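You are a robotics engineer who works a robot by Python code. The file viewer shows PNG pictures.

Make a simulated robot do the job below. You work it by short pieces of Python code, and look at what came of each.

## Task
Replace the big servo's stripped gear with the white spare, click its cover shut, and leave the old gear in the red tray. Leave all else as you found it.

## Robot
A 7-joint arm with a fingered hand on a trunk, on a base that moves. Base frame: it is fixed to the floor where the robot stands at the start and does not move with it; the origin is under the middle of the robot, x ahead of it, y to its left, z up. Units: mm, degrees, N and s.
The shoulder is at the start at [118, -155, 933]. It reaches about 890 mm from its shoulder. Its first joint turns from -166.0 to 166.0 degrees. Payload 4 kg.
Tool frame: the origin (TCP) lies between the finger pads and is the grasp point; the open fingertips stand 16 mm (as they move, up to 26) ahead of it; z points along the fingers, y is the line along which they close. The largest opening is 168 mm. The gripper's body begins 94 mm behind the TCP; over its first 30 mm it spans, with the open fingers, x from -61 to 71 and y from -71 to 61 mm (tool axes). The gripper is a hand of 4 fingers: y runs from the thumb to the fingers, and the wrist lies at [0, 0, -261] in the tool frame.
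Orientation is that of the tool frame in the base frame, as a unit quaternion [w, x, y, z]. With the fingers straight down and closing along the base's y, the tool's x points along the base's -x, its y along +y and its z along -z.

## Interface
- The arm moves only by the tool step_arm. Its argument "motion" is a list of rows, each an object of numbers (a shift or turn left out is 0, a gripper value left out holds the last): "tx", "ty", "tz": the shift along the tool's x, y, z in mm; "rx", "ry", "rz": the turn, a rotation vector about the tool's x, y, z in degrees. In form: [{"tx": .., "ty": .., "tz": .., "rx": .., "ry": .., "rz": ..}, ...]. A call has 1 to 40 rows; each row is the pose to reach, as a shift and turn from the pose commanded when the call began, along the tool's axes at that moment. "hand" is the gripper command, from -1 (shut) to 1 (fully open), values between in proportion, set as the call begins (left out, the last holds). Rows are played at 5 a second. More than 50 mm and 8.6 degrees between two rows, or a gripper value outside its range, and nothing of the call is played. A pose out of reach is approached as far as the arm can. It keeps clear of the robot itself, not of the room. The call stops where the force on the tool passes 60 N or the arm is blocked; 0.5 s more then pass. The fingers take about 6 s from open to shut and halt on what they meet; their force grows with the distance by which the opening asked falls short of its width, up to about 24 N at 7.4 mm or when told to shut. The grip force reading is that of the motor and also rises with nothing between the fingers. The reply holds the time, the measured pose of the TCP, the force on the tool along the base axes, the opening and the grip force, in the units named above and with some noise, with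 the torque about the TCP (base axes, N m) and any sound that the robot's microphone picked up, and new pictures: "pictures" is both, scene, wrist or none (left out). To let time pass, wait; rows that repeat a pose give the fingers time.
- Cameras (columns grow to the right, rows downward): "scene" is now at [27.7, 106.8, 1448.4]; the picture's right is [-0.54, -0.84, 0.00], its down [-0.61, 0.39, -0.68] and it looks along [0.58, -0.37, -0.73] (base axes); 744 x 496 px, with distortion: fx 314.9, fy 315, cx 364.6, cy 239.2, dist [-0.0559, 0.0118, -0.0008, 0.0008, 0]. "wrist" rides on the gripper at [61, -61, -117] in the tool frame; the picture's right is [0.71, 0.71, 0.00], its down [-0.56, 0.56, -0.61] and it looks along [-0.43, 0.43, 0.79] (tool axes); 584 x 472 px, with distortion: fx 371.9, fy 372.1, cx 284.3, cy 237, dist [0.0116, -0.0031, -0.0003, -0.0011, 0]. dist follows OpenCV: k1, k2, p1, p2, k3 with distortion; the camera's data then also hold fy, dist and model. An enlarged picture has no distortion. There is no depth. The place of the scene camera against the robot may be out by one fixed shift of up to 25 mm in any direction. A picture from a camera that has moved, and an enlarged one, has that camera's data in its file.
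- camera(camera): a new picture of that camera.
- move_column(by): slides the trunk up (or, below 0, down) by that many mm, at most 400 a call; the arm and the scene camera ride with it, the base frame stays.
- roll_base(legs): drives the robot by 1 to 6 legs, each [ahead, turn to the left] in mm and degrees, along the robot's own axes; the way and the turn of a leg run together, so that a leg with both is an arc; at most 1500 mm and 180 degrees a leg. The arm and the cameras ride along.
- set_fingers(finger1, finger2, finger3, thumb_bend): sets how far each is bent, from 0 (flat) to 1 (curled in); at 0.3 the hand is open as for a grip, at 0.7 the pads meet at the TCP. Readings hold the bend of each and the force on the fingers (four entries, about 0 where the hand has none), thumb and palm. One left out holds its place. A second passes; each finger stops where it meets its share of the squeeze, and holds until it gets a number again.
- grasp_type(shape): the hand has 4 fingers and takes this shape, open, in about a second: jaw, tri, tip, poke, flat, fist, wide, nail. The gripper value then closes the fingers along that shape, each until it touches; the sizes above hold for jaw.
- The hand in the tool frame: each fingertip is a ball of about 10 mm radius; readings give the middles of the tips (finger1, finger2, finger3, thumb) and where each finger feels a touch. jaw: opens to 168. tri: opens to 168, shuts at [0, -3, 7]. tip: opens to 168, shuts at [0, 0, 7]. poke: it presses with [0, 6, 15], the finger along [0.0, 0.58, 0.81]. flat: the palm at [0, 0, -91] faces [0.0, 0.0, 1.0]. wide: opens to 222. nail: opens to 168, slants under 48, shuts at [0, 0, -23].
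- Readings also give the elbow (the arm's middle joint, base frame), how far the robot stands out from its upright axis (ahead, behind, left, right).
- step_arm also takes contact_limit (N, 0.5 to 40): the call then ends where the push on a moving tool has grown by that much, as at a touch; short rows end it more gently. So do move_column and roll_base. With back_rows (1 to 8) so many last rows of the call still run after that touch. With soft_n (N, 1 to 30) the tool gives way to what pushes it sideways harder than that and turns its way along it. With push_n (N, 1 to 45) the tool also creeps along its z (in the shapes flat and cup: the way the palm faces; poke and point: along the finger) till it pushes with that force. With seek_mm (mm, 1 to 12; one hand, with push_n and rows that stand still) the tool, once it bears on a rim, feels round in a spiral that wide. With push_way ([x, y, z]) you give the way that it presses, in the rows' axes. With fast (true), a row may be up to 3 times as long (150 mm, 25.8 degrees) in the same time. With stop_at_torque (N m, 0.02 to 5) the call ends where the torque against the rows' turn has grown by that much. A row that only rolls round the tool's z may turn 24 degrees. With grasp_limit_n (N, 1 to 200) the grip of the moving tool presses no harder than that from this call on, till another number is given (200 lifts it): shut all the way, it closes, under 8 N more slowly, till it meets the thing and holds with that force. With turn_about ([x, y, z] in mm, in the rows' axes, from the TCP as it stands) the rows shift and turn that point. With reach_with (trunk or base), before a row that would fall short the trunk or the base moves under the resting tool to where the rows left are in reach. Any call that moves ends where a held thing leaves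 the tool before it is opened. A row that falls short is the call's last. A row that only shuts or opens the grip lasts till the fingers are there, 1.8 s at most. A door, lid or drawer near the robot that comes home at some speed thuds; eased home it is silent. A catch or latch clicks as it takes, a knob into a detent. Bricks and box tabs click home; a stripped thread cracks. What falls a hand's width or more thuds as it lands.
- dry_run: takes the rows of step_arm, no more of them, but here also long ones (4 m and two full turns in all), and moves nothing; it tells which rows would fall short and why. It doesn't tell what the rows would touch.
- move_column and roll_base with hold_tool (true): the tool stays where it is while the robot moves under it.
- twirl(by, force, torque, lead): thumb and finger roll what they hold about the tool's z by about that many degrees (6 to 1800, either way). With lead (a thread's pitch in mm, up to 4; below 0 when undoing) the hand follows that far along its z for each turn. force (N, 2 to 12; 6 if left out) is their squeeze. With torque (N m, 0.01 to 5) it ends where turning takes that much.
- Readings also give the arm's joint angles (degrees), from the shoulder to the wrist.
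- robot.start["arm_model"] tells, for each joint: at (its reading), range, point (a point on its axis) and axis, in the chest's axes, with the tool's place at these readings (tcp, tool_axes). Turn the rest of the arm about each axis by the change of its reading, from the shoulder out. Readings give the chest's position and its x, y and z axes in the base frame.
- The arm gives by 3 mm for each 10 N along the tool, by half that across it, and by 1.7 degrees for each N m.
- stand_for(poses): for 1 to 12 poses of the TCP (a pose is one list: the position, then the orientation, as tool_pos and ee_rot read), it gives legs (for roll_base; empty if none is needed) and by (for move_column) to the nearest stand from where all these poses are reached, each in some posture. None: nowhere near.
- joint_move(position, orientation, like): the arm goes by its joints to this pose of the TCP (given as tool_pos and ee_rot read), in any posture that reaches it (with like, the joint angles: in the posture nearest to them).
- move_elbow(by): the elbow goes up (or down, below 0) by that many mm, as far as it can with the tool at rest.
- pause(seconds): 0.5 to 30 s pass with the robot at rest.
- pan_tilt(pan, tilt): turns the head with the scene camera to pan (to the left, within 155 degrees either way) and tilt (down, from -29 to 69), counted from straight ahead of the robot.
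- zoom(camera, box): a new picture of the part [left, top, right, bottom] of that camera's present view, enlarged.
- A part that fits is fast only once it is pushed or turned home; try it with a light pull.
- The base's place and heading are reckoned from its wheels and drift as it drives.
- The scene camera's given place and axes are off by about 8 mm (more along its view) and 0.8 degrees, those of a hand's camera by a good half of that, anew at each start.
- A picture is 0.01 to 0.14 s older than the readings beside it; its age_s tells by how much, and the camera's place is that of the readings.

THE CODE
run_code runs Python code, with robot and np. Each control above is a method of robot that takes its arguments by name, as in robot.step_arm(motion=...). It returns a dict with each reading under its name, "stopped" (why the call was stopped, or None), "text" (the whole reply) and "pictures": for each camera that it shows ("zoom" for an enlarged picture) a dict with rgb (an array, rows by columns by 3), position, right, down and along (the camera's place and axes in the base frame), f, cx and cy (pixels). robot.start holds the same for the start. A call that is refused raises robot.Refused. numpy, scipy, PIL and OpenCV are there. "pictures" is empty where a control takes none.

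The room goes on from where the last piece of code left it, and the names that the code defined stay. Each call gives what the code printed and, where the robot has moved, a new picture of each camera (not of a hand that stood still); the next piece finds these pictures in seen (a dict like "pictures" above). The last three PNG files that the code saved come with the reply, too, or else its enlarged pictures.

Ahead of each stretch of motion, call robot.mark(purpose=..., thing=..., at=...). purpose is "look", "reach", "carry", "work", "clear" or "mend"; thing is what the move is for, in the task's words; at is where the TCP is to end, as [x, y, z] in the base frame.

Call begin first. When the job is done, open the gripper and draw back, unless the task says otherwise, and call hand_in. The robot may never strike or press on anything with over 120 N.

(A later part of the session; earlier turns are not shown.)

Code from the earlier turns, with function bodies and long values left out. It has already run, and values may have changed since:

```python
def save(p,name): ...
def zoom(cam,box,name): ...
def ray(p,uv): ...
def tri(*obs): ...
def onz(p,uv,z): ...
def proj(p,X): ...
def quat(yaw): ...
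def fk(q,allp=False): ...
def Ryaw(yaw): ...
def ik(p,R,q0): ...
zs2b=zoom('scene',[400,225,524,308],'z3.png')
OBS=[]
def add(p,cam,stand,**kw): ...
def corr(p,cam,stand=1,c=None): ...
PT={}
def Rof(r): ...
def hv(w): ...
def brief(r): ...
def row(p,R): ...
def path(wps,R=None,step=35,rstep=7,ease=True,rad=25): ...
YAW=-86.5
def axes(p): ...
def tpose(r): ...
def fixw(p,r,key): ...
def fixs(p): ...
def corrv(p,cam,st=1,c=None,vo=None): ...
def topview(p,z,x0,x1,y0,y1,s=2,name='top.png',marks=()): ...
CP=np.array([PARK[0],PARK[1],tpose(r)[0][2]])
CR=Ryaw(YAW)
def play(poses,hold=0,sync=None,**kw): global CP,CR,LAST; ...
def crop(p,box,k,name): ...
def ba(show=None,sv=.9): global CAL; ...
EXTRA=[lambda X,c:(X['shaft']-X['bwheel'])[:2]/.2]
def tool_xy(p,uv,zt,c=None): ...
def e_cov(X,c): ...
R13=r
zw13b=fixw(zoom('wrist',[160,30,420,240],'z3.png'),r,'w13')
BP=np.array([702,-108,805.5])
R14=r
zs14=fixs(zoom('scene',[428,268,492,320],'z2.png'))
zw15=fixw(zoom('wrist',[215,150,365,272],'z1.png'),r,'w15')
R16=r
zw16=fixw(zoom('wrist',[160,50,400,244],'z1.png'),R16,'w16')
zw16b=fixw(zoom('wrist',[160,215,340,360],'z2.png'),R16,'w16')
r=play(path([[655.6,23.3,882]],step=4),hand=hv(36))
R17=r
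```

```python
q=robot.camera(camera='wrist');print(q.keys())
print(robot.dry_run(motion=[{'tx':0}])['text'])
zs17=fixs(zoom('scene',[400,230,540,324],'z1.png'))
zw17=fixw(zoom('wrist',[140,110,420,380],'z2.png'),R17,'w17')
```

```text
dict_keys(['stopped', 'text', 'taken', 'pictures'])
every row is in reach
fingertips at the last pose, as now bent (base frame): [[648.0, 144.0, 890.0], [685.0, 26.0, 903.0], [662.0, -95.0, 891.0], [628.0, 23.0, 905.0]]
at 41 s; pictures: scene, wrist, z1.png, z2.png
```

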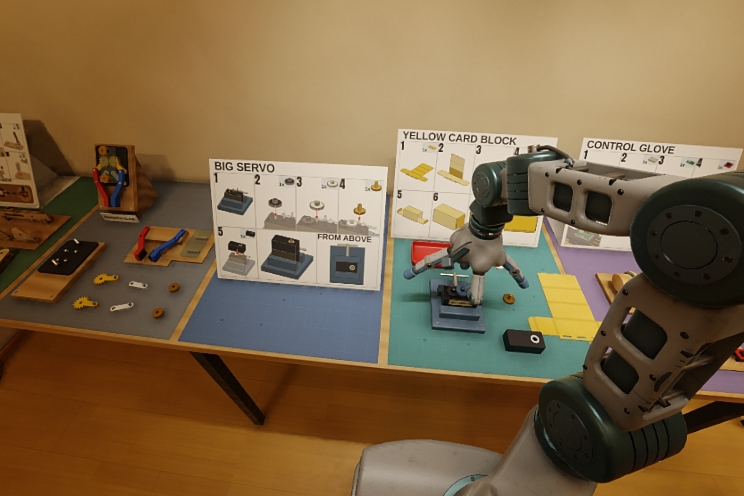

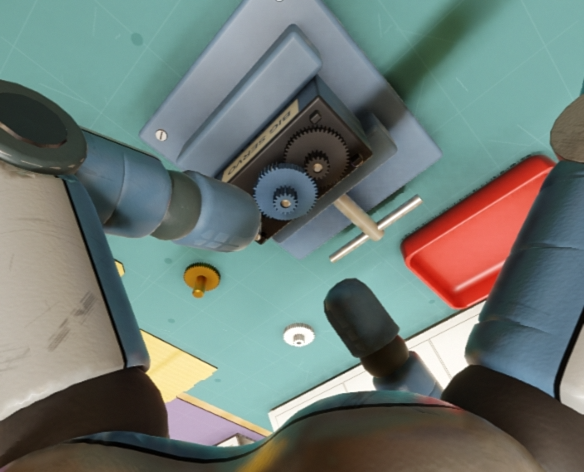

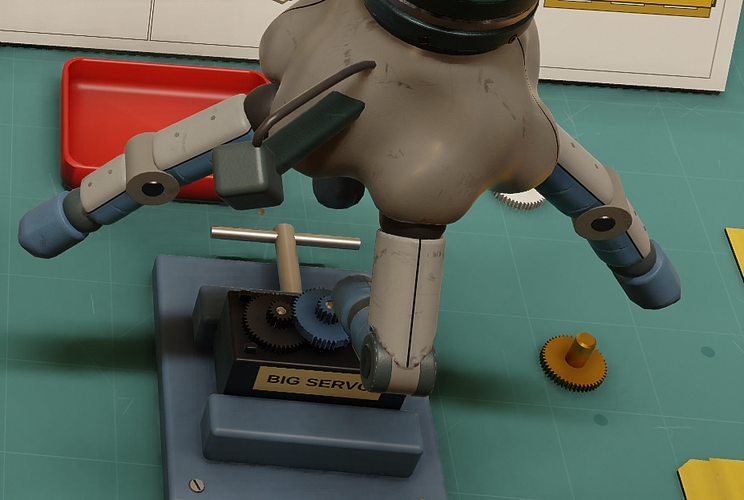

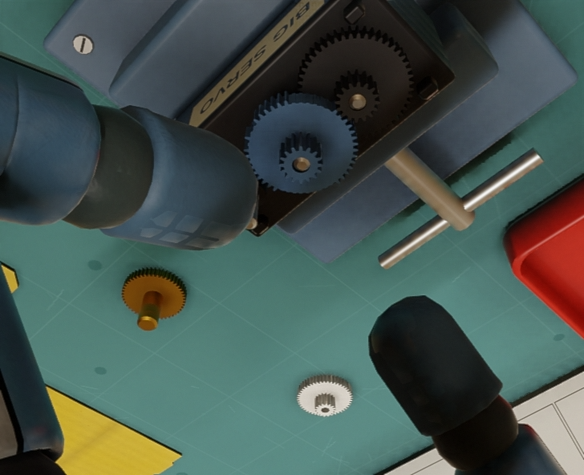

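```python
add(zw16,'w',1,screwR=(37,181),seamFL=(389,83),seamFR=(140,326),midpin=(317,322),darkpin=(385.5,244),bpin=(251.5,396))
add(zw16b,'w',1,dotC=(58,98.5),spare=(456.5,358.5),bpark=(149,199))
add(zs14,'s',1,bpin=(489,182))
add(zs17,'s',1,bpark=(586,341))
add(zw15,'w',1,bpark=(290.5,296))
add(zw13b,'w',1,screwR=(73,152.5),seamFL=(423,39),seamFR=(177,284),midpin=(352,269.5),darkpin=(420,194))
OBS[:]=[o for o in OBS if o[0] is not zw15]
EXTRA.append(lambda X,c:(X['bpin']+X['darkpin']-2*X['midpin'])/.3)
EXTRA.append(lambda X,c:(X['bpin']-X['shaft'])[:2]/.3)
ba(show=('midpin','darkpin','bpin','shaft','bwheel','spare','bpark','dotC','screwR','seamFL'))
print(tpose(R17)[0],CP)
robot.mark(purpose='reach',thing="stripped gear",at=[653.5,24.8,876])
r=robot.grasp_type(shape='jaw');brief(r)
YG=YAW-45
r=play(path([[655.0,23.2,891]],Ryaw(YG),rstep=6),hold=1,hand=hv(24));R18=r
zw18=fixw(zoom('wrist',[190,60,390,260],'z1.png'),r,'w18')
zs18=fixs(zoom('scene',[420,258,500,312],'z2.png'))
print({n:proj(corr(zw18,'w'),PT[n]).round(1).tolist() for n in ('midpin','darkpin','bpin','seamFL')})
t,R=zw18['tp'];print([(z,proj(corr(zw18,'w'),t+R@[0,0,z]).round(1).tolist()) for z in (20,25,30)])
```

```text
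cal [ -7.74  -7.03 -22.32   0.1    0.63   0.47  -2.36  -2.06  -3.13  -0.15   0.12   0.    -1.68   1.45  -0.07   1.82   2.26   0.4 ] 
sd [3.09 3.34 7.07 0.15 0.21 0.18 0.52 0.7  0.92 0.1  0.14 0.19 1.43 1.71 0.13 2.89 4.75 5.32] rms 0.5302826746445822 max 2.353193631332234
s0 [-0.05  0.04 -0.1  -0.    0.02 -0.01]; s1 [-0.24 -0.07 -0.21  0.01  0.02 -0.  ]; s2 [ 0.04  0.46 -0.03  0.03 -0.    0.02]; w0 [ 0.1   0.15  0.02  0.01 -0.01 -0.01]; w13 [ 0.7  -0.21 -0.37  0.01 -0.03  0.  ]; w16 [ 0.6  -0.37 -0.14  0.02  0.   -0.02]; w2 [-0.03 -0.02  0.28  0.01  0.    0.03]; w3 [-0.39  0.82 -0.35 -0.    0.   -0.06]; w4 [-0.61 -0.01  0.65  0.01  0.02  0.05]; w5 [-0.78  0.06 -0.23 -0.01  0.    0.02]; w8 [ 0.66 -0.69  0.45 -0.    0.01 -0.  ]; 
bpark [ 700.46 -106.96  801.43] [1.15 1.34 1.98]
bpin [654.67   5.85 870.03] [0.67 0.54 1.32]
bwheel [654.61   5.81 861.92] [0.66 0.53 1.44]
darkpin [651.75  44.05 858.04] [0.83 0.53 1.62]
dotC [ 672.53 -115.79  779.6 ] [0.72 0.81 1.4 ]
midpin [653.2   24.95 864.04] [0.7  0.51 1.36]
screwR [604.23 -26.46 795.79] [0.56 0.56 1.34]
seamFL [632.59  61.35 843.41] [0.69 0.52 1.33]
shaft [654.66   5.81 878.55] [0.64 0.51 1.23]
spare [809.63 -97.08 791.66] [1.67 1.36 1.86]
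[654.11  25.88 882.41] [655.6  23.3 882. ]
t 42.0 pos [654.1, 25.7, 882.2] yaw/ry/rx [-86.68   0.16  -0.  ] F [1.3, -1.3, 0.4] M [0.02, -0.04, -0.01] w 166.6 g 0.0 stop None
   ff [0.0, 0.0, 0.0, 0.0, 0.0, 0.0] tips [[94.1, 0.3, 6.8], [-0.3, 87.0, 7.7], [-94.0, 0.1, 6.1], [-0.2, -93.1, 6.8]]
t 44.7 pos [653.6, 24.2, 889.4] yaw/ry/rx [-131.84   -0.05   -0.1 ] F [-0.3, 0.5, 0.1] M [0.01, 0.02, -0.01] w 24.1 g 0.0 stop None
   ff [0.0, 0.1, 0.0, 0.0, 0.0, 0.1] tips [[21.4, -0.6, 6.6], [0.2, 20.8, 6.4], [-22.4, -0.5, 5.5], [-0.8, -21.2, 7.5]]
   > joints allow a turn about the tool's z of: [110.0, -240.0]
   CP [655.   23.2 891. ] tp [653.45  24.15 889.99]
{'midpin': [288.4, 320.5], 'darkpin': [286.8, 213.0], 'bpin': [290.0, 419.2], 'seamFL': [187.0, 84.4]}
[(20, [289.8, 341.4]), (25, [289.5, 327.0]), (30, [289.2, 313.3])]
at 45 s; pictures: scene, wrist, z1.png, z2.png
```

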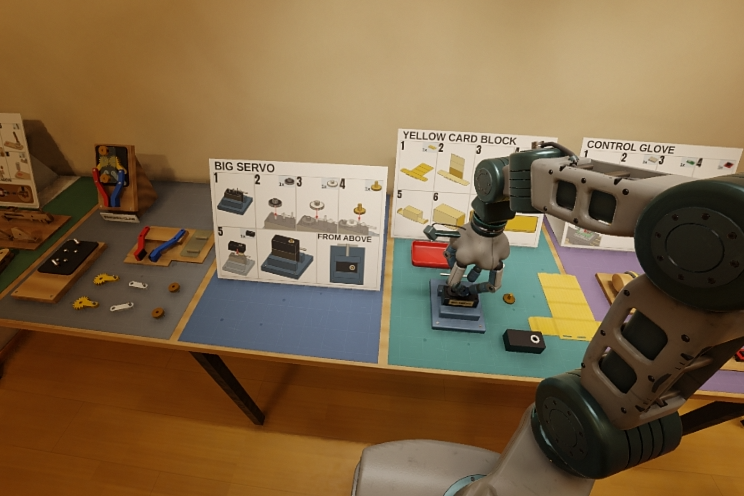

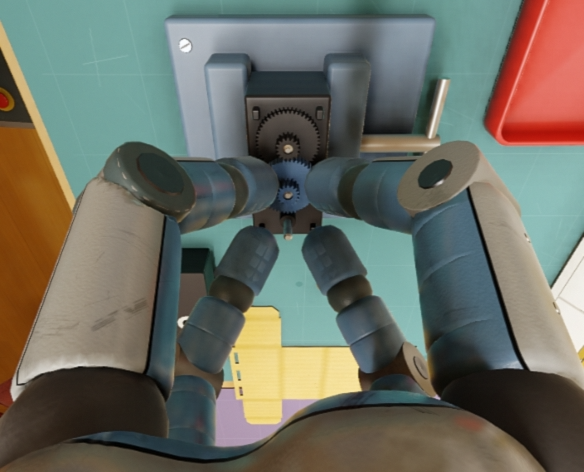

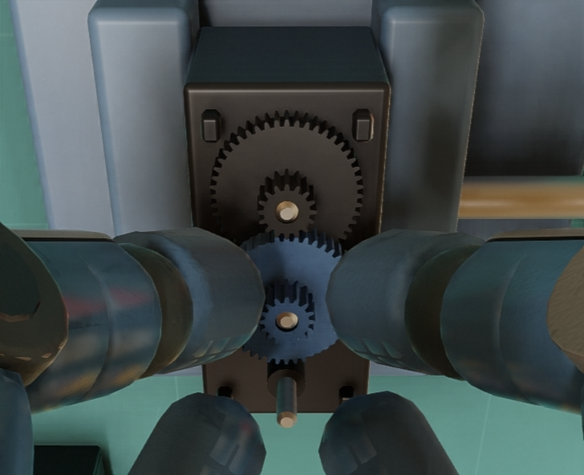

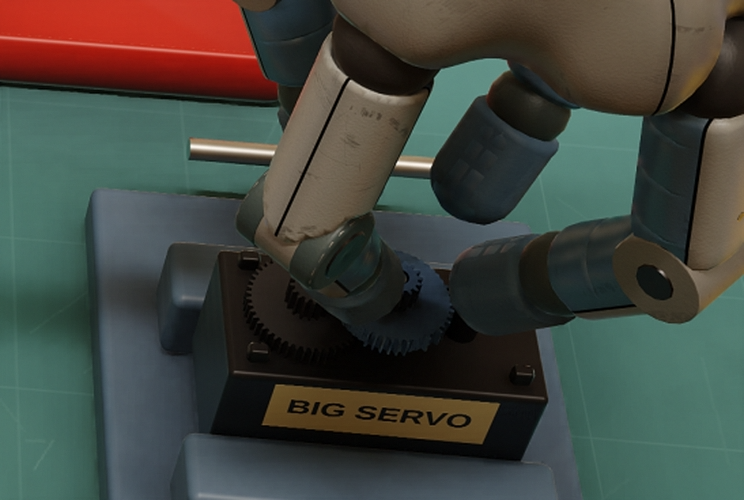

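```python
W18=fixw(seen['wrist'],R18,'w18')
add(zw18,'w',1,midpin=(287.5,322),darkpin=(287,212),bpin=(287.5,421),seamFL=(184,83))
r=play(path([CP+[-0.2,0.3,-15.2]],step=4,ease=False),contact_limit=3);R19=r
W19=fixw(robot.camera(camera='wrist')['pictures']['wrist'],r,'w19')
zw19=fixw(zoom('wrist',[190,60,390,260],'z1.png'),r,'w19')
print({n:proj(corr(zw19,'w'),PT[n]).round(1).tolist() for n in ('midpin','darkpin','bpin','seamFL')})
t,R=zw19['tp'];print([(z,proj(corr(zw19,'w'),t+R@[0,0,z]).round(1).tolist()) for z in (8,10,12)])
```

```text
t 46.0 pos [654.1, 26.5, 873.8] yaw/ry/rx [-131.59    0.06   -0.15] F [0.1, 0.6, -0.3] M [0.02, 0.01, 0.02] w 23.5 g 0.0 stop None
   ff [0.2, 0.0, 0.0, 0.1, 0.0, 0.0] tips [[21.4, -0.6, 6.6], [0.3, 21.6, 6.5], [-21.5, 0.4, 6.7], [-0.8, -21.2, 7.5]]
   > joints allow a turn about the tool's z of: [110.0, -240.0]
   CP [654.8  23.5 875.8] tp [653.99  26.21 874.63]
{'midpin': [285.6, 376.0], 'darkpin': [284.0, 263.4], 'bpin': [287.0, 478.8], 'seamFL': [177.5, 125.1]}
[(8, [290.5, 379.0]), (10, [290.4, 372.4]), (12, [290.3, 366.0])]
at 46 s; pictures: scene, wrist, z1.png
```

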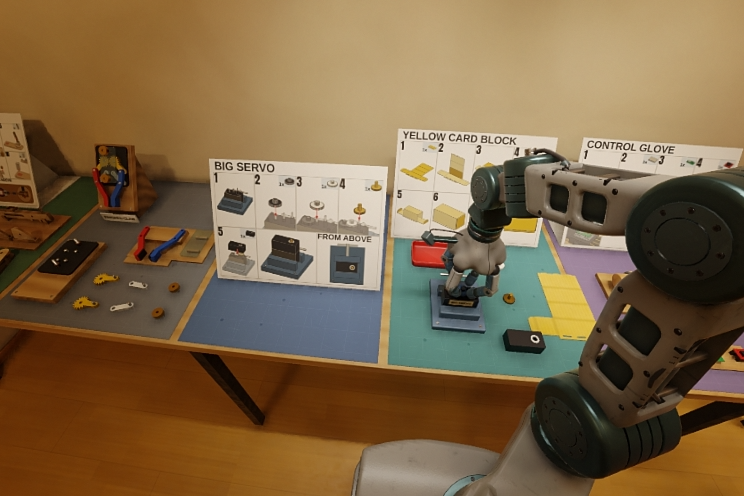

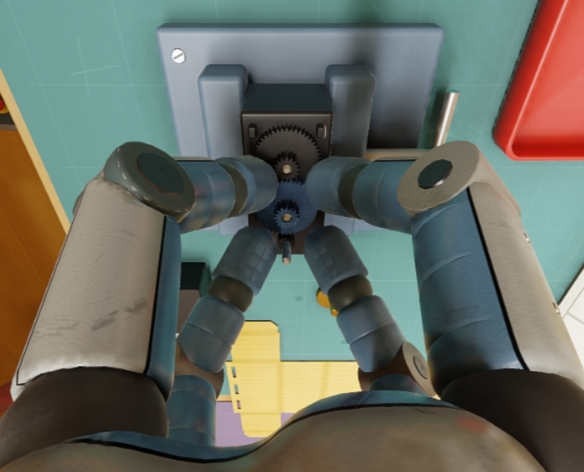

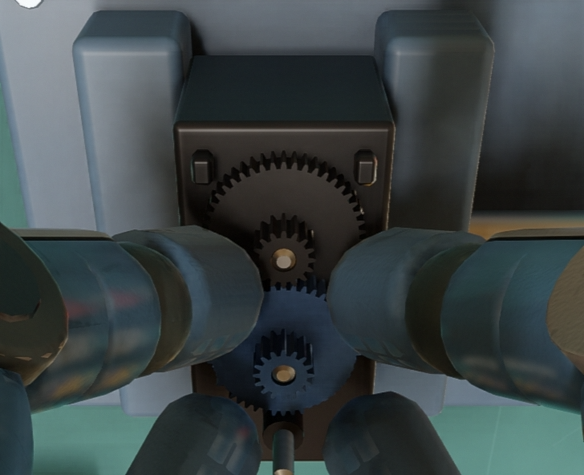

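```python
r=play([(CP+[-1.0,-0.7,0.2],CR)],hold=4,hand=-1,grasp_limit_n=6);R20=r
W20=fixw(robot.camera(camera='wrist')['pictures']['wrist'],r,'w20')
zw20=fixw(zoom('wrist',[190,60,390,260],'z1.png'),r,'w20')
zw20b=fixw(zoom('wrist',[235,150,345,240],'z2.png'),r,'w20')
zs20=fixs(zoom('scene',[420,258,500,312],'z3.png'))
```

```text
t 47.5 pos [654.5, 23.7, 875.4] yaw/ry/rx [-131.59    0.06   -0.15] F [-0.2, 0.4, 1.3] M [0.01, -0.03, -0.02] w 2.3 g 4.2 stop None
   ff [3.6, 5.7, 4.1, 0.0, 7.3, 0.0] tips [[13.2, 0.1, 6.9], [-0.4, 12.0, 8.1], [-14.4, 0.4, 8.2], [0.0, -13.6, 7.9]]
   > mean force: [-0.34, 0.5, 1.18]
   > touch: [[11.8, -1.3, 17.5], [0.4, 11.9, 16.0], [-12.7, -0.5, 17.4], [-1.8, -13.5, 17.9]]
   > joints allow a turn about the tool's z of: [110.0, -240.0]
   CP [653.8  22.8 876. ] tp [653.73  24.45 876.03]
at 48 s; pictures: scene, wrist, z1.png, z2.png, z3.png
```

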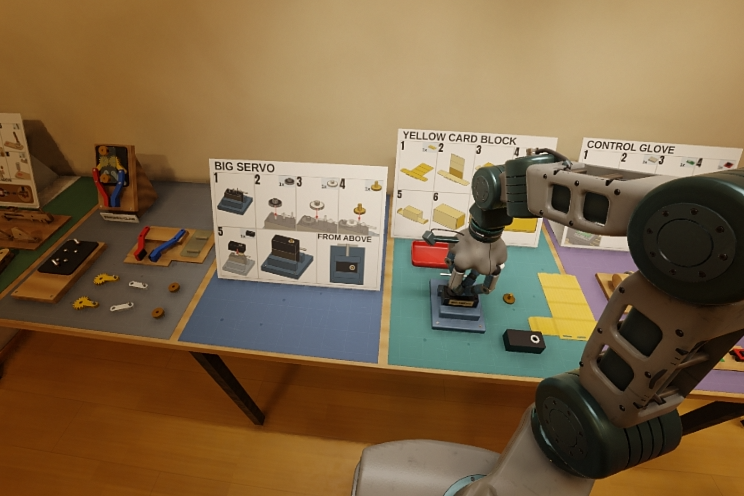

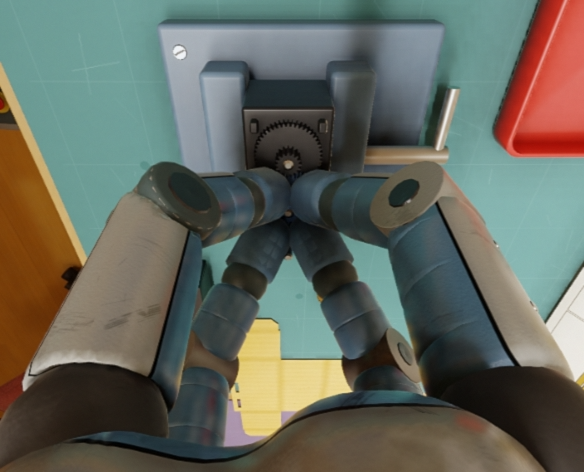

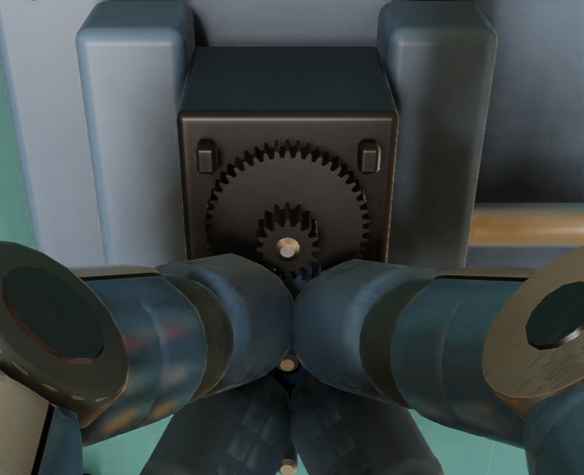

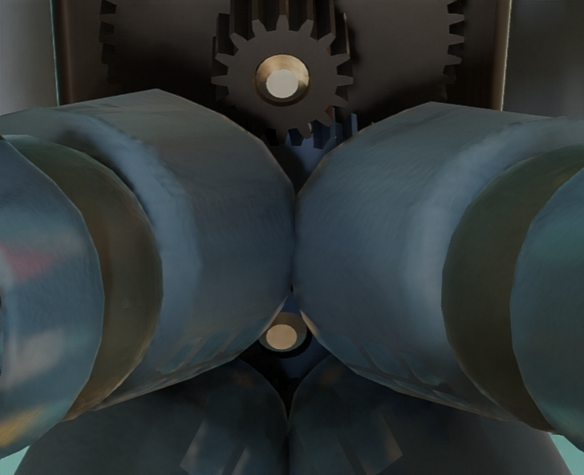

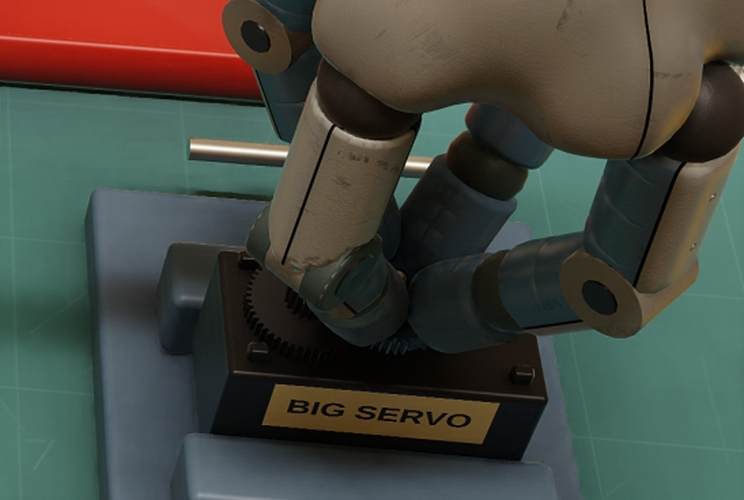

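```python
MID_CP=CP.copy()
robot.mark(purpose='carry',thing="stripped gear",at=[818,82,806])
r=play(path([CP+[0,0,8]],step=2.7,ease=False),contact_limit=6);R21=r
zw21b=fixw(zoom('wrist',[235,150,345,240],'z2.png'),r,'w21')
zs21=fixs(zoom('scene',[420,258,500,312],'z3.png'))
```

```text
t 48.5 pos [654.4, 23.9, 884.2] yaw/ry/rx [-131.59    0.06   -0.15] F [-1.1, 0.5, -0.2] M [-0.02, 0.04, 0.03] w 4.2 g 4.4 stop None
   ff [3.8, 5.9, 4.2, 0.1, 7.1, 0.1] tips [[13.2, 0.1, 6.9], [-0.4, 12.0, 8.1], [-13.5, 0.2, 6.5], [0.0, -13.6, 7.9]]
   > touch: [[12.4, 0.1, 17.1], [0.3, 11.0, 16.6], [-14.0, -0.3, 16.9], [-0.5, -14.7, 18.2]]
   > joints allow a turn about the tool's z of: [110.0, -240.0]
   CP [653.8  22.8 884. ] tp [653.7   24.41 884.49]
at 49 s; pictures: scene, wrist, z2.png, z3.png
```

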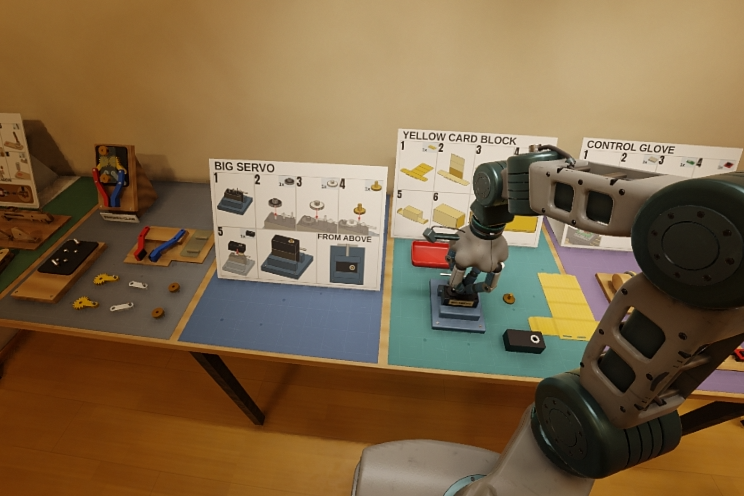

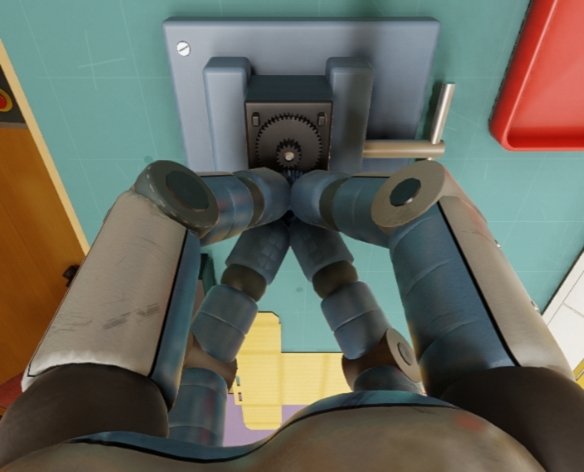

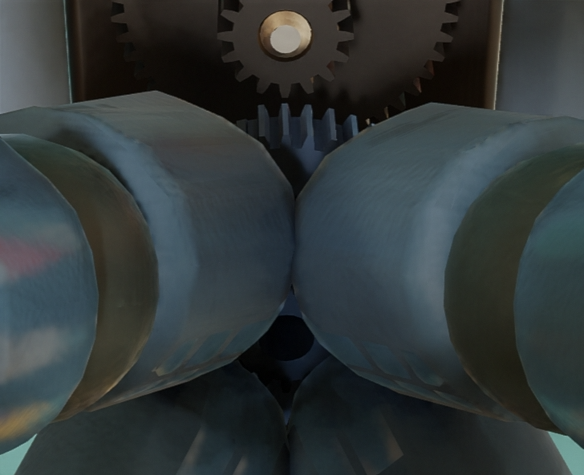

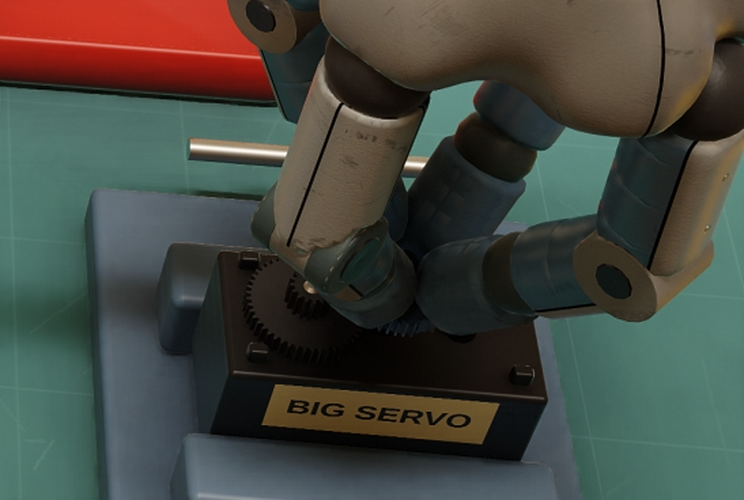

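```python
W21=fixw(seen['wrist'],R21,'w21');zw21=fixw(zoom('wrist',[190,60,390,260],'z1.png'),R21,'w21')
q=corrv(zs2b,'s');T=np.array([onz(q,uv,798) for uv in [(70,218),(321,235),(70,97),(305,112)]]);TC=T.mean(0);print(T,TC)
TP=np.array([TC[0]-2,TC[1]-3,808.])
ps=path([CP+[0,0,45],[TP[0],TP[1],915],TP+[0,0,32]],step=24,rad=22)
print(len(ps),robot.dry_run(motion=[row(p,R) for p,R in ps])['text'])
r=play(ps);R22=r
zs22=fixs(zoom('scene',[428,268,492,320],'z3.png'))
zw22b=fixw(zoom('wrist',[235,150,345,240],'z2.png'),r,'w22')
zz=fixs(zoom('scene',[390,205,490,275],'z1.png'))
```

```text
[[771.72 137.66 798.  ]
 [779.82  26.57 798.  ]
 [848.76 141.95 798.  ]
 [856.83  31.1  798.  ]] [814.28  84.32 798.  ]
16 every row is in reach
fingertips at the last pose, as now bent (base frame): [[820.0, 92.0, 832.0], [820.0, 74.0, 831.0], [802.0, 72.0, 832.0], [801.0, 92.0, 831.0]]
t 52.1 pos [813.7, 82.2, 838.7] yaw/ry/rx [-131.59    0.06   -0.15] F [0.1, 0.4, 0.4] M [0.0, 0.01, -0.01] w 3.3 g 6.0 stop None
   ff [5.1, 6.4, 6.1, 0.1, 7.8, 0.0] tips [[13.2, 0.1, 6.9], [-0.4, 12.0, 8.1], [-13.5, 0.2, 6.5], [0.0, -13.6, 7.9]]
   > touch: [[12.6, 0.7, 16.6], [-0.6, 12.6, 16.9], [-13.3, -0.8, 18.9], [-1.0, -14.1, 17.5]]
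   > joints allow a turn about the tool's z of: [120.0, -230.0]
   CP [812.28  81.32 840.  ] tp [812.81  83.16 839.37]
at 52 s; pictures: scene, wrist, z3.png, z2.png, z1.png
```

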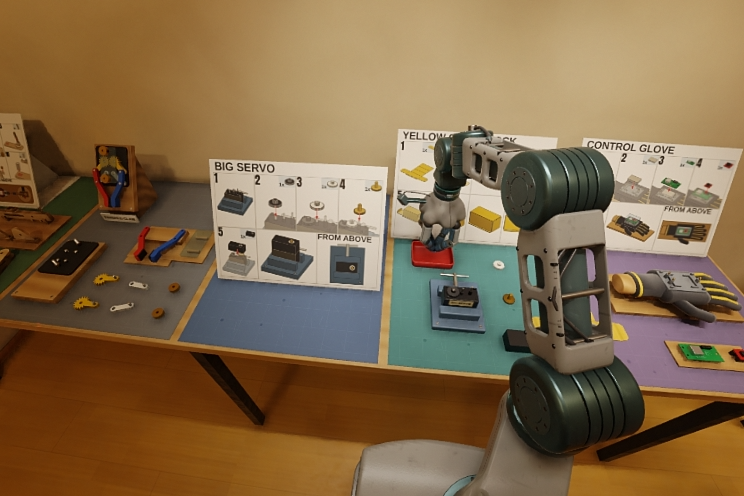

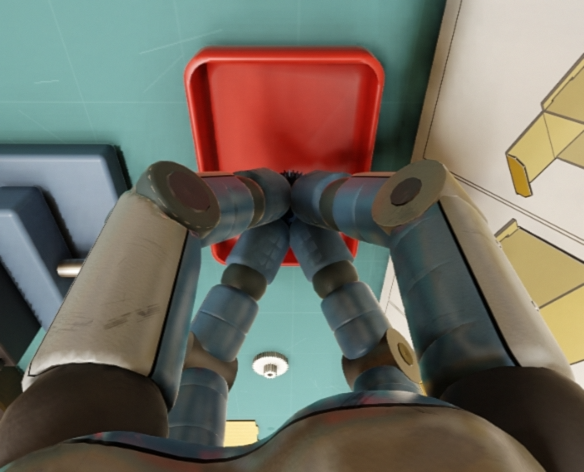

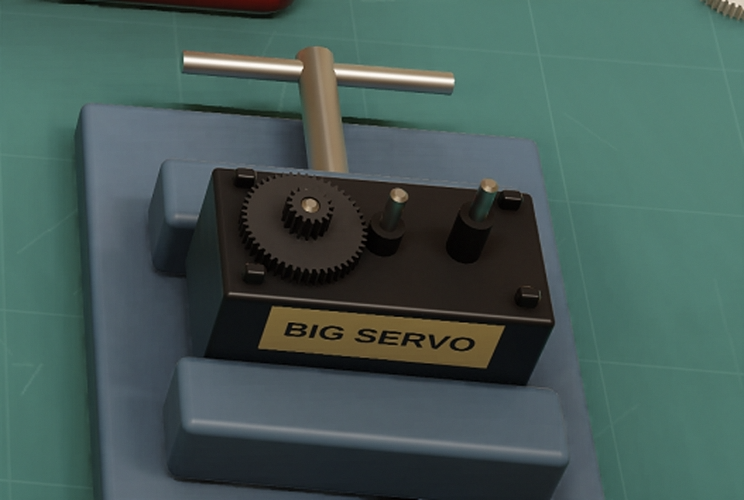

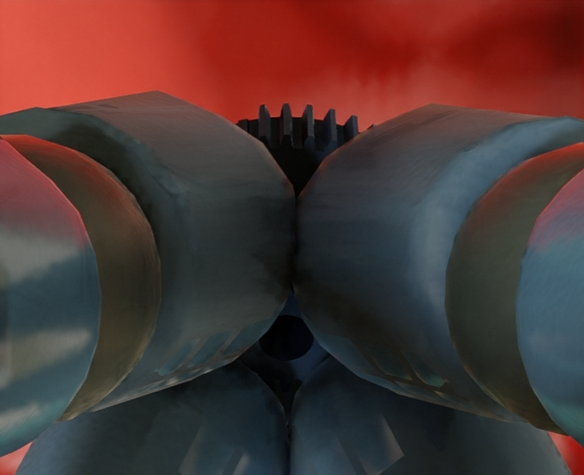

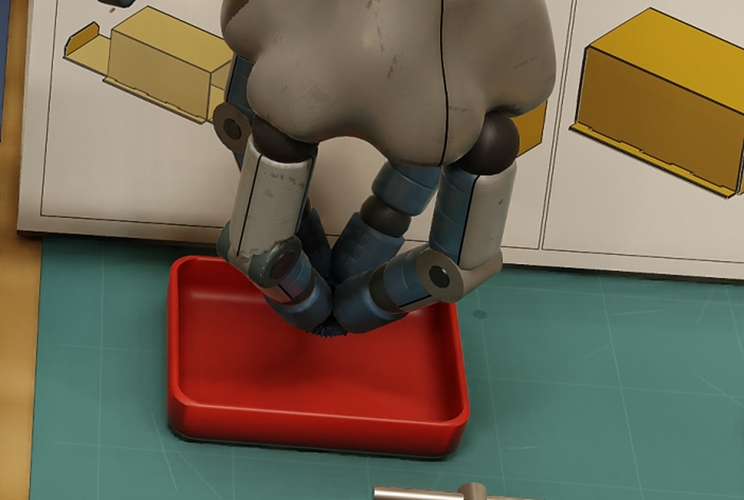

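```python
zw22c=fixw(zoom('wrist',[220,325,320,406],'z1.png'),R22,'w22')
r=play(path([[CP[0],CP[1],812]],step=5,ease=False)+[(np.array([CP[0],CP[1],z]),CR) for z in np.arange(811,802.5,-1.)],contact_limit=2);R23=r
zw23b=fixw(zoom('wrist',[235,150,345,240],'z2.png'),r,'w23')
zw23c=fixw(zoom('wrist',[220,345,320,426],'z3.png'),r,'w23')
```

```text
t 54.8 pos [810.7, 82.1, 809.6] yaw/ry/rx [-131.59    0.06   -0.15] F [1.2, 0.3, 0.7] M [-0.01, 0.02, -0.03] w 3.3 g 5.6 stop stopped in row 11: the force on the tool changed by as much as was asked; the commanded pose now lies on the row's line, as far along as the tool got
   ff [5.1, 6.8, 6.3, 0.0, 7.9, 0.0] tips [[13.2, 0.1, 6.9], [-0.4, 12.0, 8.1], [-13.5, 0.2, 6.5], [0.0, -13.6, 7.9]]
   > touch: [[11.5, -0.1, 16.8], [-0.7, 12.1, 16.9], [-13.6, -1.5, 18.6], [-1.6, -13.9, 18.1]]
   > joints allow a turn about the tool's z of: [120.0, -230.0]
   > stopped in row 11: the force on the tool changed by as much as was asked; the commanded pose now lies on the row's line, as far along as the tool got
   CP [812.28  81.32 809.17] tp [810.8   82.16 809.17]
at 55 s; pictures: scene, wrist, z1.png, z2.png, z3.png
```

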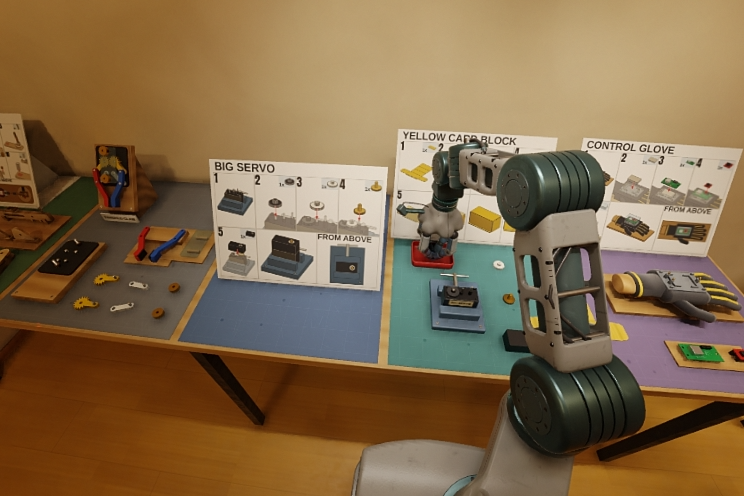

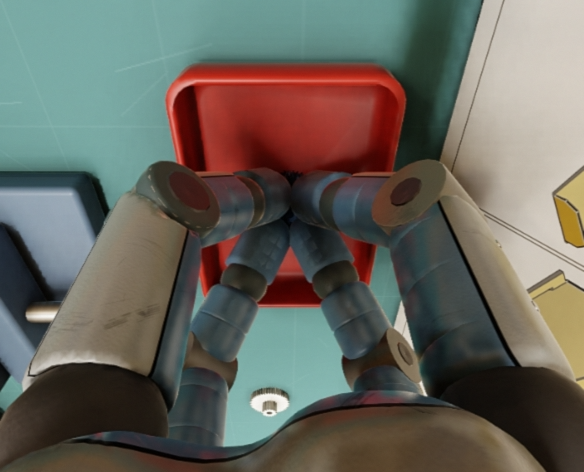

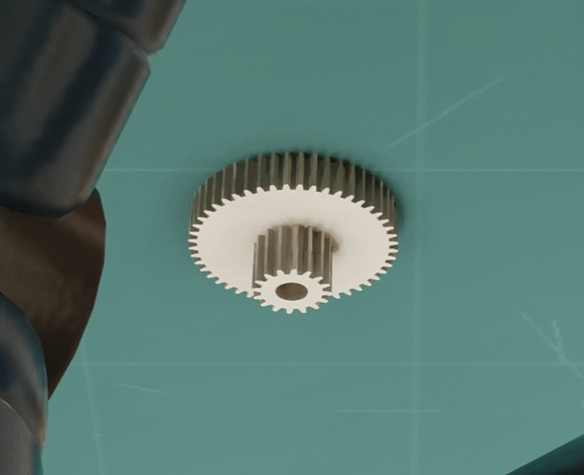

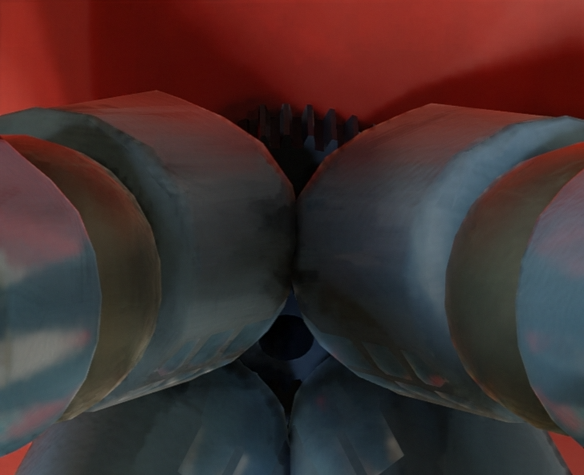

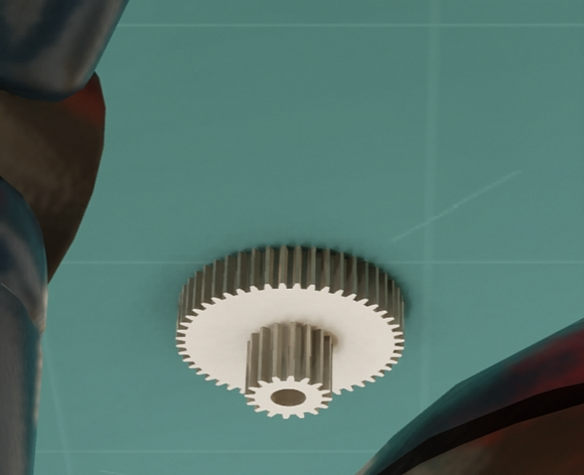

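```python
add(zw22c,'w',1,spare=(292,291));add(zw23c,'w',1,spare=(288,397))
ba(show=('midpin','darkpin','bpin','spare','bpark','dotC'))
robot.mark(purpose='clear',thing="stripped gear",at=(CP+[0,0,35]).tolist())
r=play([(CP,CR)],hand=hv(22));R24=r
zw24=fixw(zoom('wrist',[235,150,345,240],'z1.png'),r,'w24')
SP=PT['spare'].copy()
robot.mark(purpose='reach',thing="white spare gear",at=[SP[0],SP[1],804])
r=play(path([[CP[0],CP[1],856],[SP[0]+1.0,SP[1]-1.3,850],[SP[0]+1.0,SP[1]-1.3,826]],step=30,rad=25));R25=r
zw25=fixw(zoom('wrist',[235,130,345,220],'z2.png'),r,'w25')
print({n:proj(corr(zw25,'w'),PT[n]).round(1).tolist() for n in ('spare',)})
t,R=zw25['tp'];print([(z,proj(corr(zw25,'w'),t+R@[0,0,z]).round(1).tolist()) for z in (32,34,36)])
zz=fixs(zoom('scene',[400,220,540,315],'z3.png'))
```

```text
cal [ -7.64  -7.24 -22.5    0.1    0.63   0.47  -2.32  -2.1   -3.07  -0.16   0.11   0.02  -1.58   1.5   -0.06   1.74   2.24   0.44] 
sd [3.06 3.14 7.06 0.15 0.18 0.17 0.51 0.7  0.91 0.1  0.13 0.17 1.39 1.69 0.12 2.88 4.74 5.31] rms 0.5256533990078783 max 2.3110917844577616
s0 [-0.05  0.03 -0.11 -0.    0.02 -0.01]; s1 [-0.24 -0.12 -0.2   0.01  0.02 -0.01]; s2 [ 0.05  0.49 -0.02  0.03 -0.    0.02]; w0 [ 0.1   0.19  0.03  0.01 -0.01 -0.01]; w13 [ 0.67 -0.22 -0.24  0.01 -0.03  0.  ]; w16 [ 0.57 -0.39  0.02  0.02  0.   -0.02]; w18 [ 0.28 -0.28 -0.47 -0.01 -0.    0.  ]; w2 [-0.05  0.12  0.33  0.02 -0.    0.04]; w22 [-0.95 -0.18  0.14 -0.01  0.01 -0.03]; w23 [ 0.65  0.39 -0.41  0.03 -0.    0.02]; w3 [-0.44  0.81 -0.27 -0.    0.   -0.06]; w4 [-0.68 -0.02  0.84 -0.    0.01  0.05]; w5 [-0.83  0.03 -0.09 -0.02  0.    0.02]; w8 [ 0.65 -0.72  0.56  0.    0.01 -0.01]; 
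bpark [ 700.3  -106.83  801.78] [1.07 1.26 1.9 ]
bpin [654.49   5.9  870.49] [0.53 0.5  1.24]
darkpin [652.    43.96 857.67] [0.59 0.48 1.33]
dotC [ 672.43 -115.68  779.9 ] [0.66 0.72 1.3 ]
midpin [653.24  24.89 864.1 ] [0.54 0.47 1.24]
spare [809.07 -96.77 792.35] [0.83 0.91 1.31]
t 55.7 pos [810.8, 82.1, 809.5] yaw/ry/rx [-131.59    0.06   -0.15] F [-0.2, 0.9, 0.6] M [0.02, -0.02, 0.03] w 23.2 g 0.0 stop None
   ff [0.0, 0.0, 0.1, 0.0, 0.1, 0.0] tips [[19.8, 0.3, 7.0], [-0.3, 20.9, 7.9], [-20.6, 0.4, 6.8], [-0.4, -21.3, 5.7]]
   > mean force: [-0.25, 0.03, 0.14]
   > joints allow a turn about the tool's z of: [120.0, -230.0]
   CP [812.28  81.32 809.17] tp [811.11  82.23 809.12]
t 58.3 pos [808.8, -96.7, 825.7] yaw/ry/rx [-131.59    0.06   -0.15] F [0.4, -0.7, -0.5] M [0.02, 0.0, -0.02] w 23.2 g 0.1 stop None
   ff [0.0, 0.1, 0.0, 0.1, 0.1, 0.1] tips [[19.8, 0.3, 7.0], [0.3, 19.7, 6.6], [-20.6, 0.4, 6.8], [-0.4, -21.3, 5.7]]
   > joints allow a turn about the tool's z of: [140.0, -220.0]
   CP [810.07 -98.07 826.  ] tp [808.71 -96.81 825.96]
{'spare': [290.0, 305.7]}
[(32, [285.9, 315.8]), (34, [285.6, 304.2]), (36, [285.4, 292.8])]
at 58 s; pictures: scene, wrist, z1.png, z2.png, z3.png
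```

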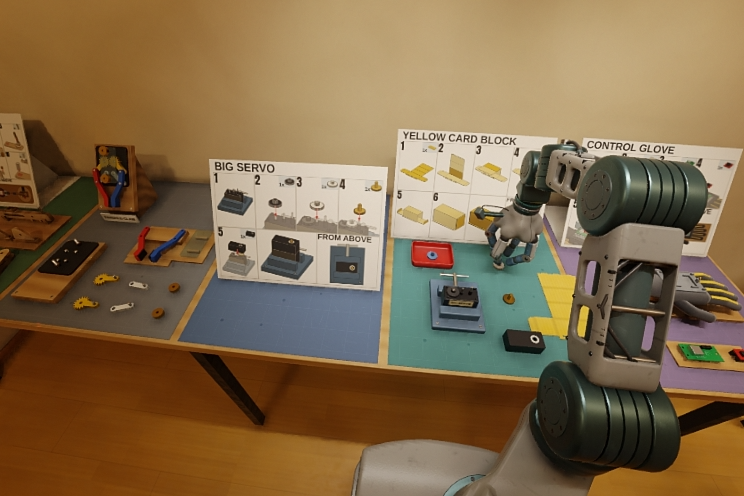

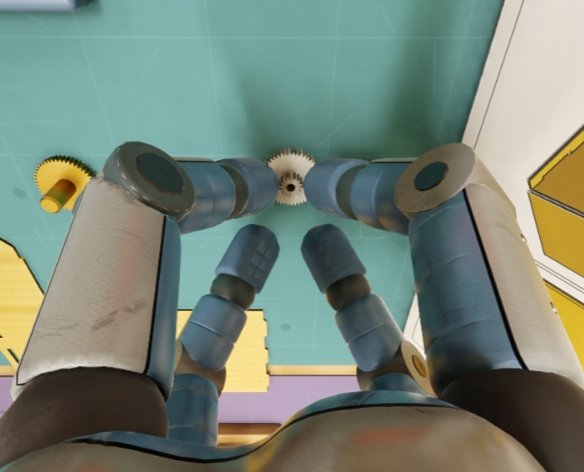

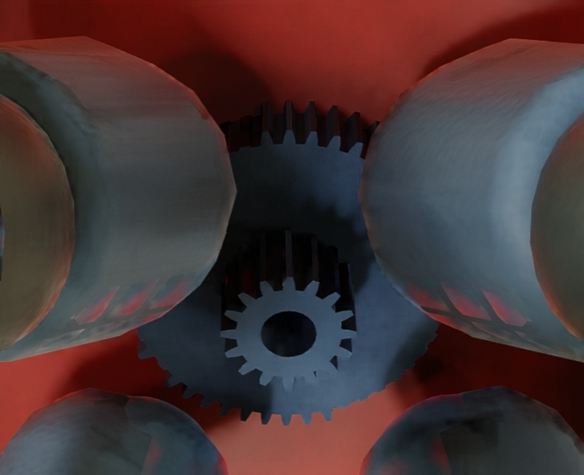

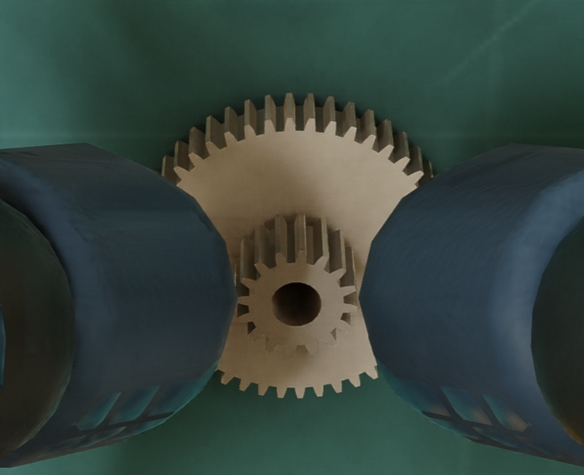

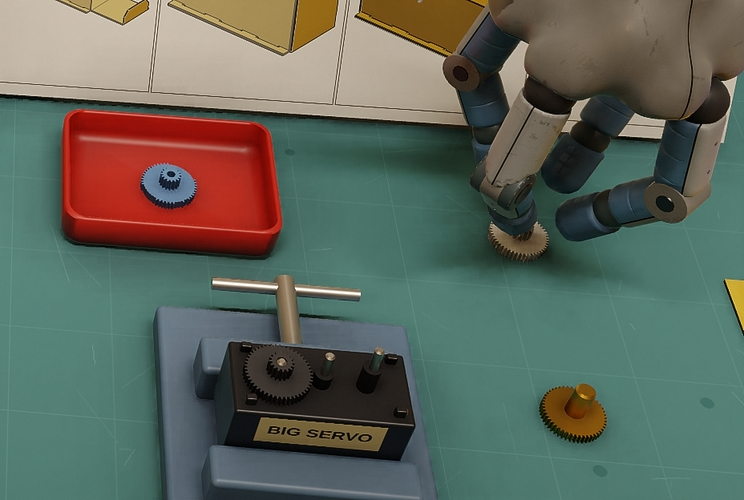

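```python
r=play(path([CP+[0.9,0.3,-21.7]],step=6,ease=False),contact_limit=3);R26=r
zw26=fixw(zoom('wrist',[235,150,345,240],'z2.png'),r,'w26')
t,R=zw26['tp'];print([(z,proj(corr(zw26,'w'),t+R@[0,0,z]).round(1).tolist()) for z in (10,11,12,13)])
```

```text
t 59.7 pos [809.3, -96.2, 804.1] yaw/ry/rx [-131.59    0.06   -0.15] F [-1.2, -1.6, -0.4] M [0.0, 0.01, 0.0] w 23.2 g 0.0 stop None
   ff [0.0, 0.0, 0.0, 0.0, 0.0, 0.0] tips [[19.8, 0.3, 7.0], [0.3, 19.7, 6.6], [-20.6, 0.4, 6.8], [-0.4, -21.3, 5.7]]
   > joints allow a turn about the tool's z of: [140.0, -220.0]
   CP [810.97 -97.77 804.3 ] tp [808.57 -96.22 803.12]
[(10, [288.6, 353.6]), (11, [288.5, 346.5]), (12, [288.3, 339.3]), (13, [288.2, 332.3])]
at 60 s; pictures: scene, wrist, z2.png
```

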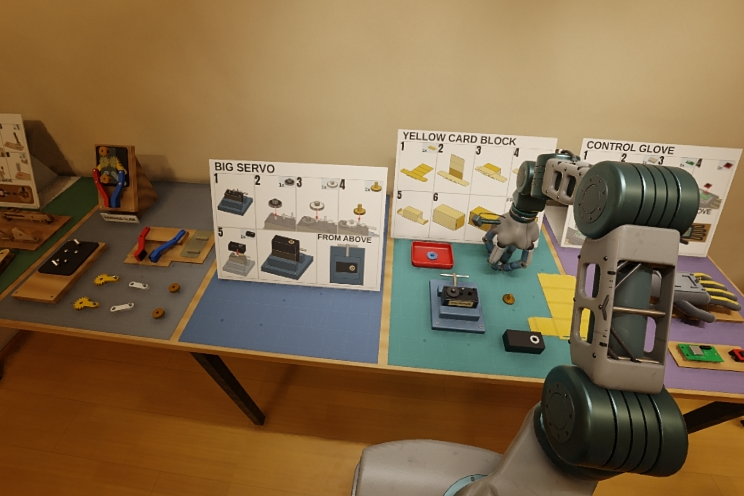

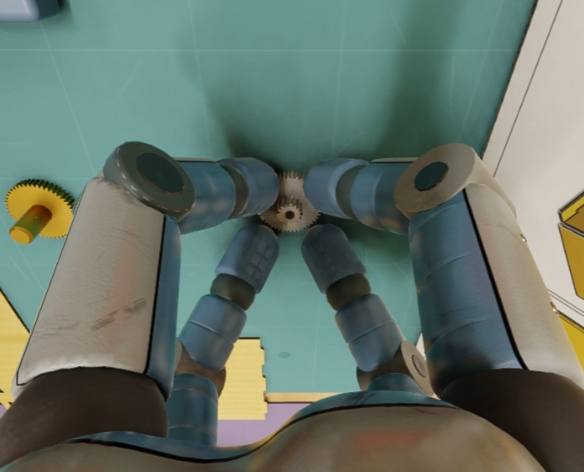

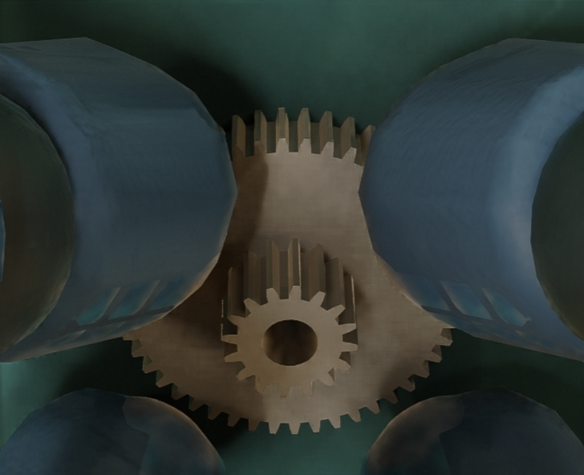

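```python
r=play([(CP,CR)],hand=-1,grasp_limit_n=6);R27=r
zw27=fixw(zoom('wrist',[235,150,345,240],'z1.png'),r,'w27')
ok=sum(f>2 for f in r['finger forces'])>=4
if ok:
    robot.mark(purpose='carry',thing="white spare gear",at=[653.5,24.8,876])
    r=play(path([CP+[0,0,10]],step=5,ease=False));R28=r
    zw28=fixw(zoom('wrist',[235,150,345,240],'z2.png'),r,'w28')
```

```text
t 61.0 pos [809.4, -96.1, 804.3] yaw/ry/rx [-131.59    0.06   -0.15] F [0.9, -0.2, 0.7] M [-0.04, -0.01, 0.0] w 8.5 g 6.1 stop None
   ff [6.4, 5.3, 6.7, 0.0, 4.6, 0.1] tips [[13.0, 0.3, 7.1], [-0.5, 13.9, 6.6], [-13.4, -0.4, 6.9], [-0.1, -14.1, 6.4]]
   > mean force: [-0.04, -0.01, 0.52]
   > touch: [[14.2, 1.1, 17.7], [-1.0, 14.0, 17.8], [-14.4, -1.5, 18.4], [0.8, -13.6, 17.1]]
   > joints allow a turn about the tool's z of: [140.0, -220.0]
   CP [810.97 -97.77 804.3 ] tp [808.81 -96.17 803.56]
t 61.8 pos [809.1, -96.9, 814.6] yaw/ry/rx [-131.59   -0.05   -0.1 ] F [0.9, 1.2, -0.2] M [-0.05, 0.01, 0.01] w 8.9 g 5.5 stop None
   ff [6.1, 5.1, 6.5, 0.1, 4.2, 0.0] tips [[14.5, 0.5, 7.3], [-0.5, 13.9, 6.6], [-13.4, -0.4, 6.9], [0.3, -12.4, 6.0]]
   > touch: [[14.6, 1.3, 18.1], [-0.8, 14.2, 18.3], [-14.0, -1.1, 18.2], [0.9, -14.5, 17.7]]
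   > joints allow a turn about the tool's z of: [140.0, -220.0]
   CP [810.97 -97.77 814.3 ] tp [808.6  -96.73 814.03]
at 62 s; pictures: scene, wrist, z1.png, z2.png
```

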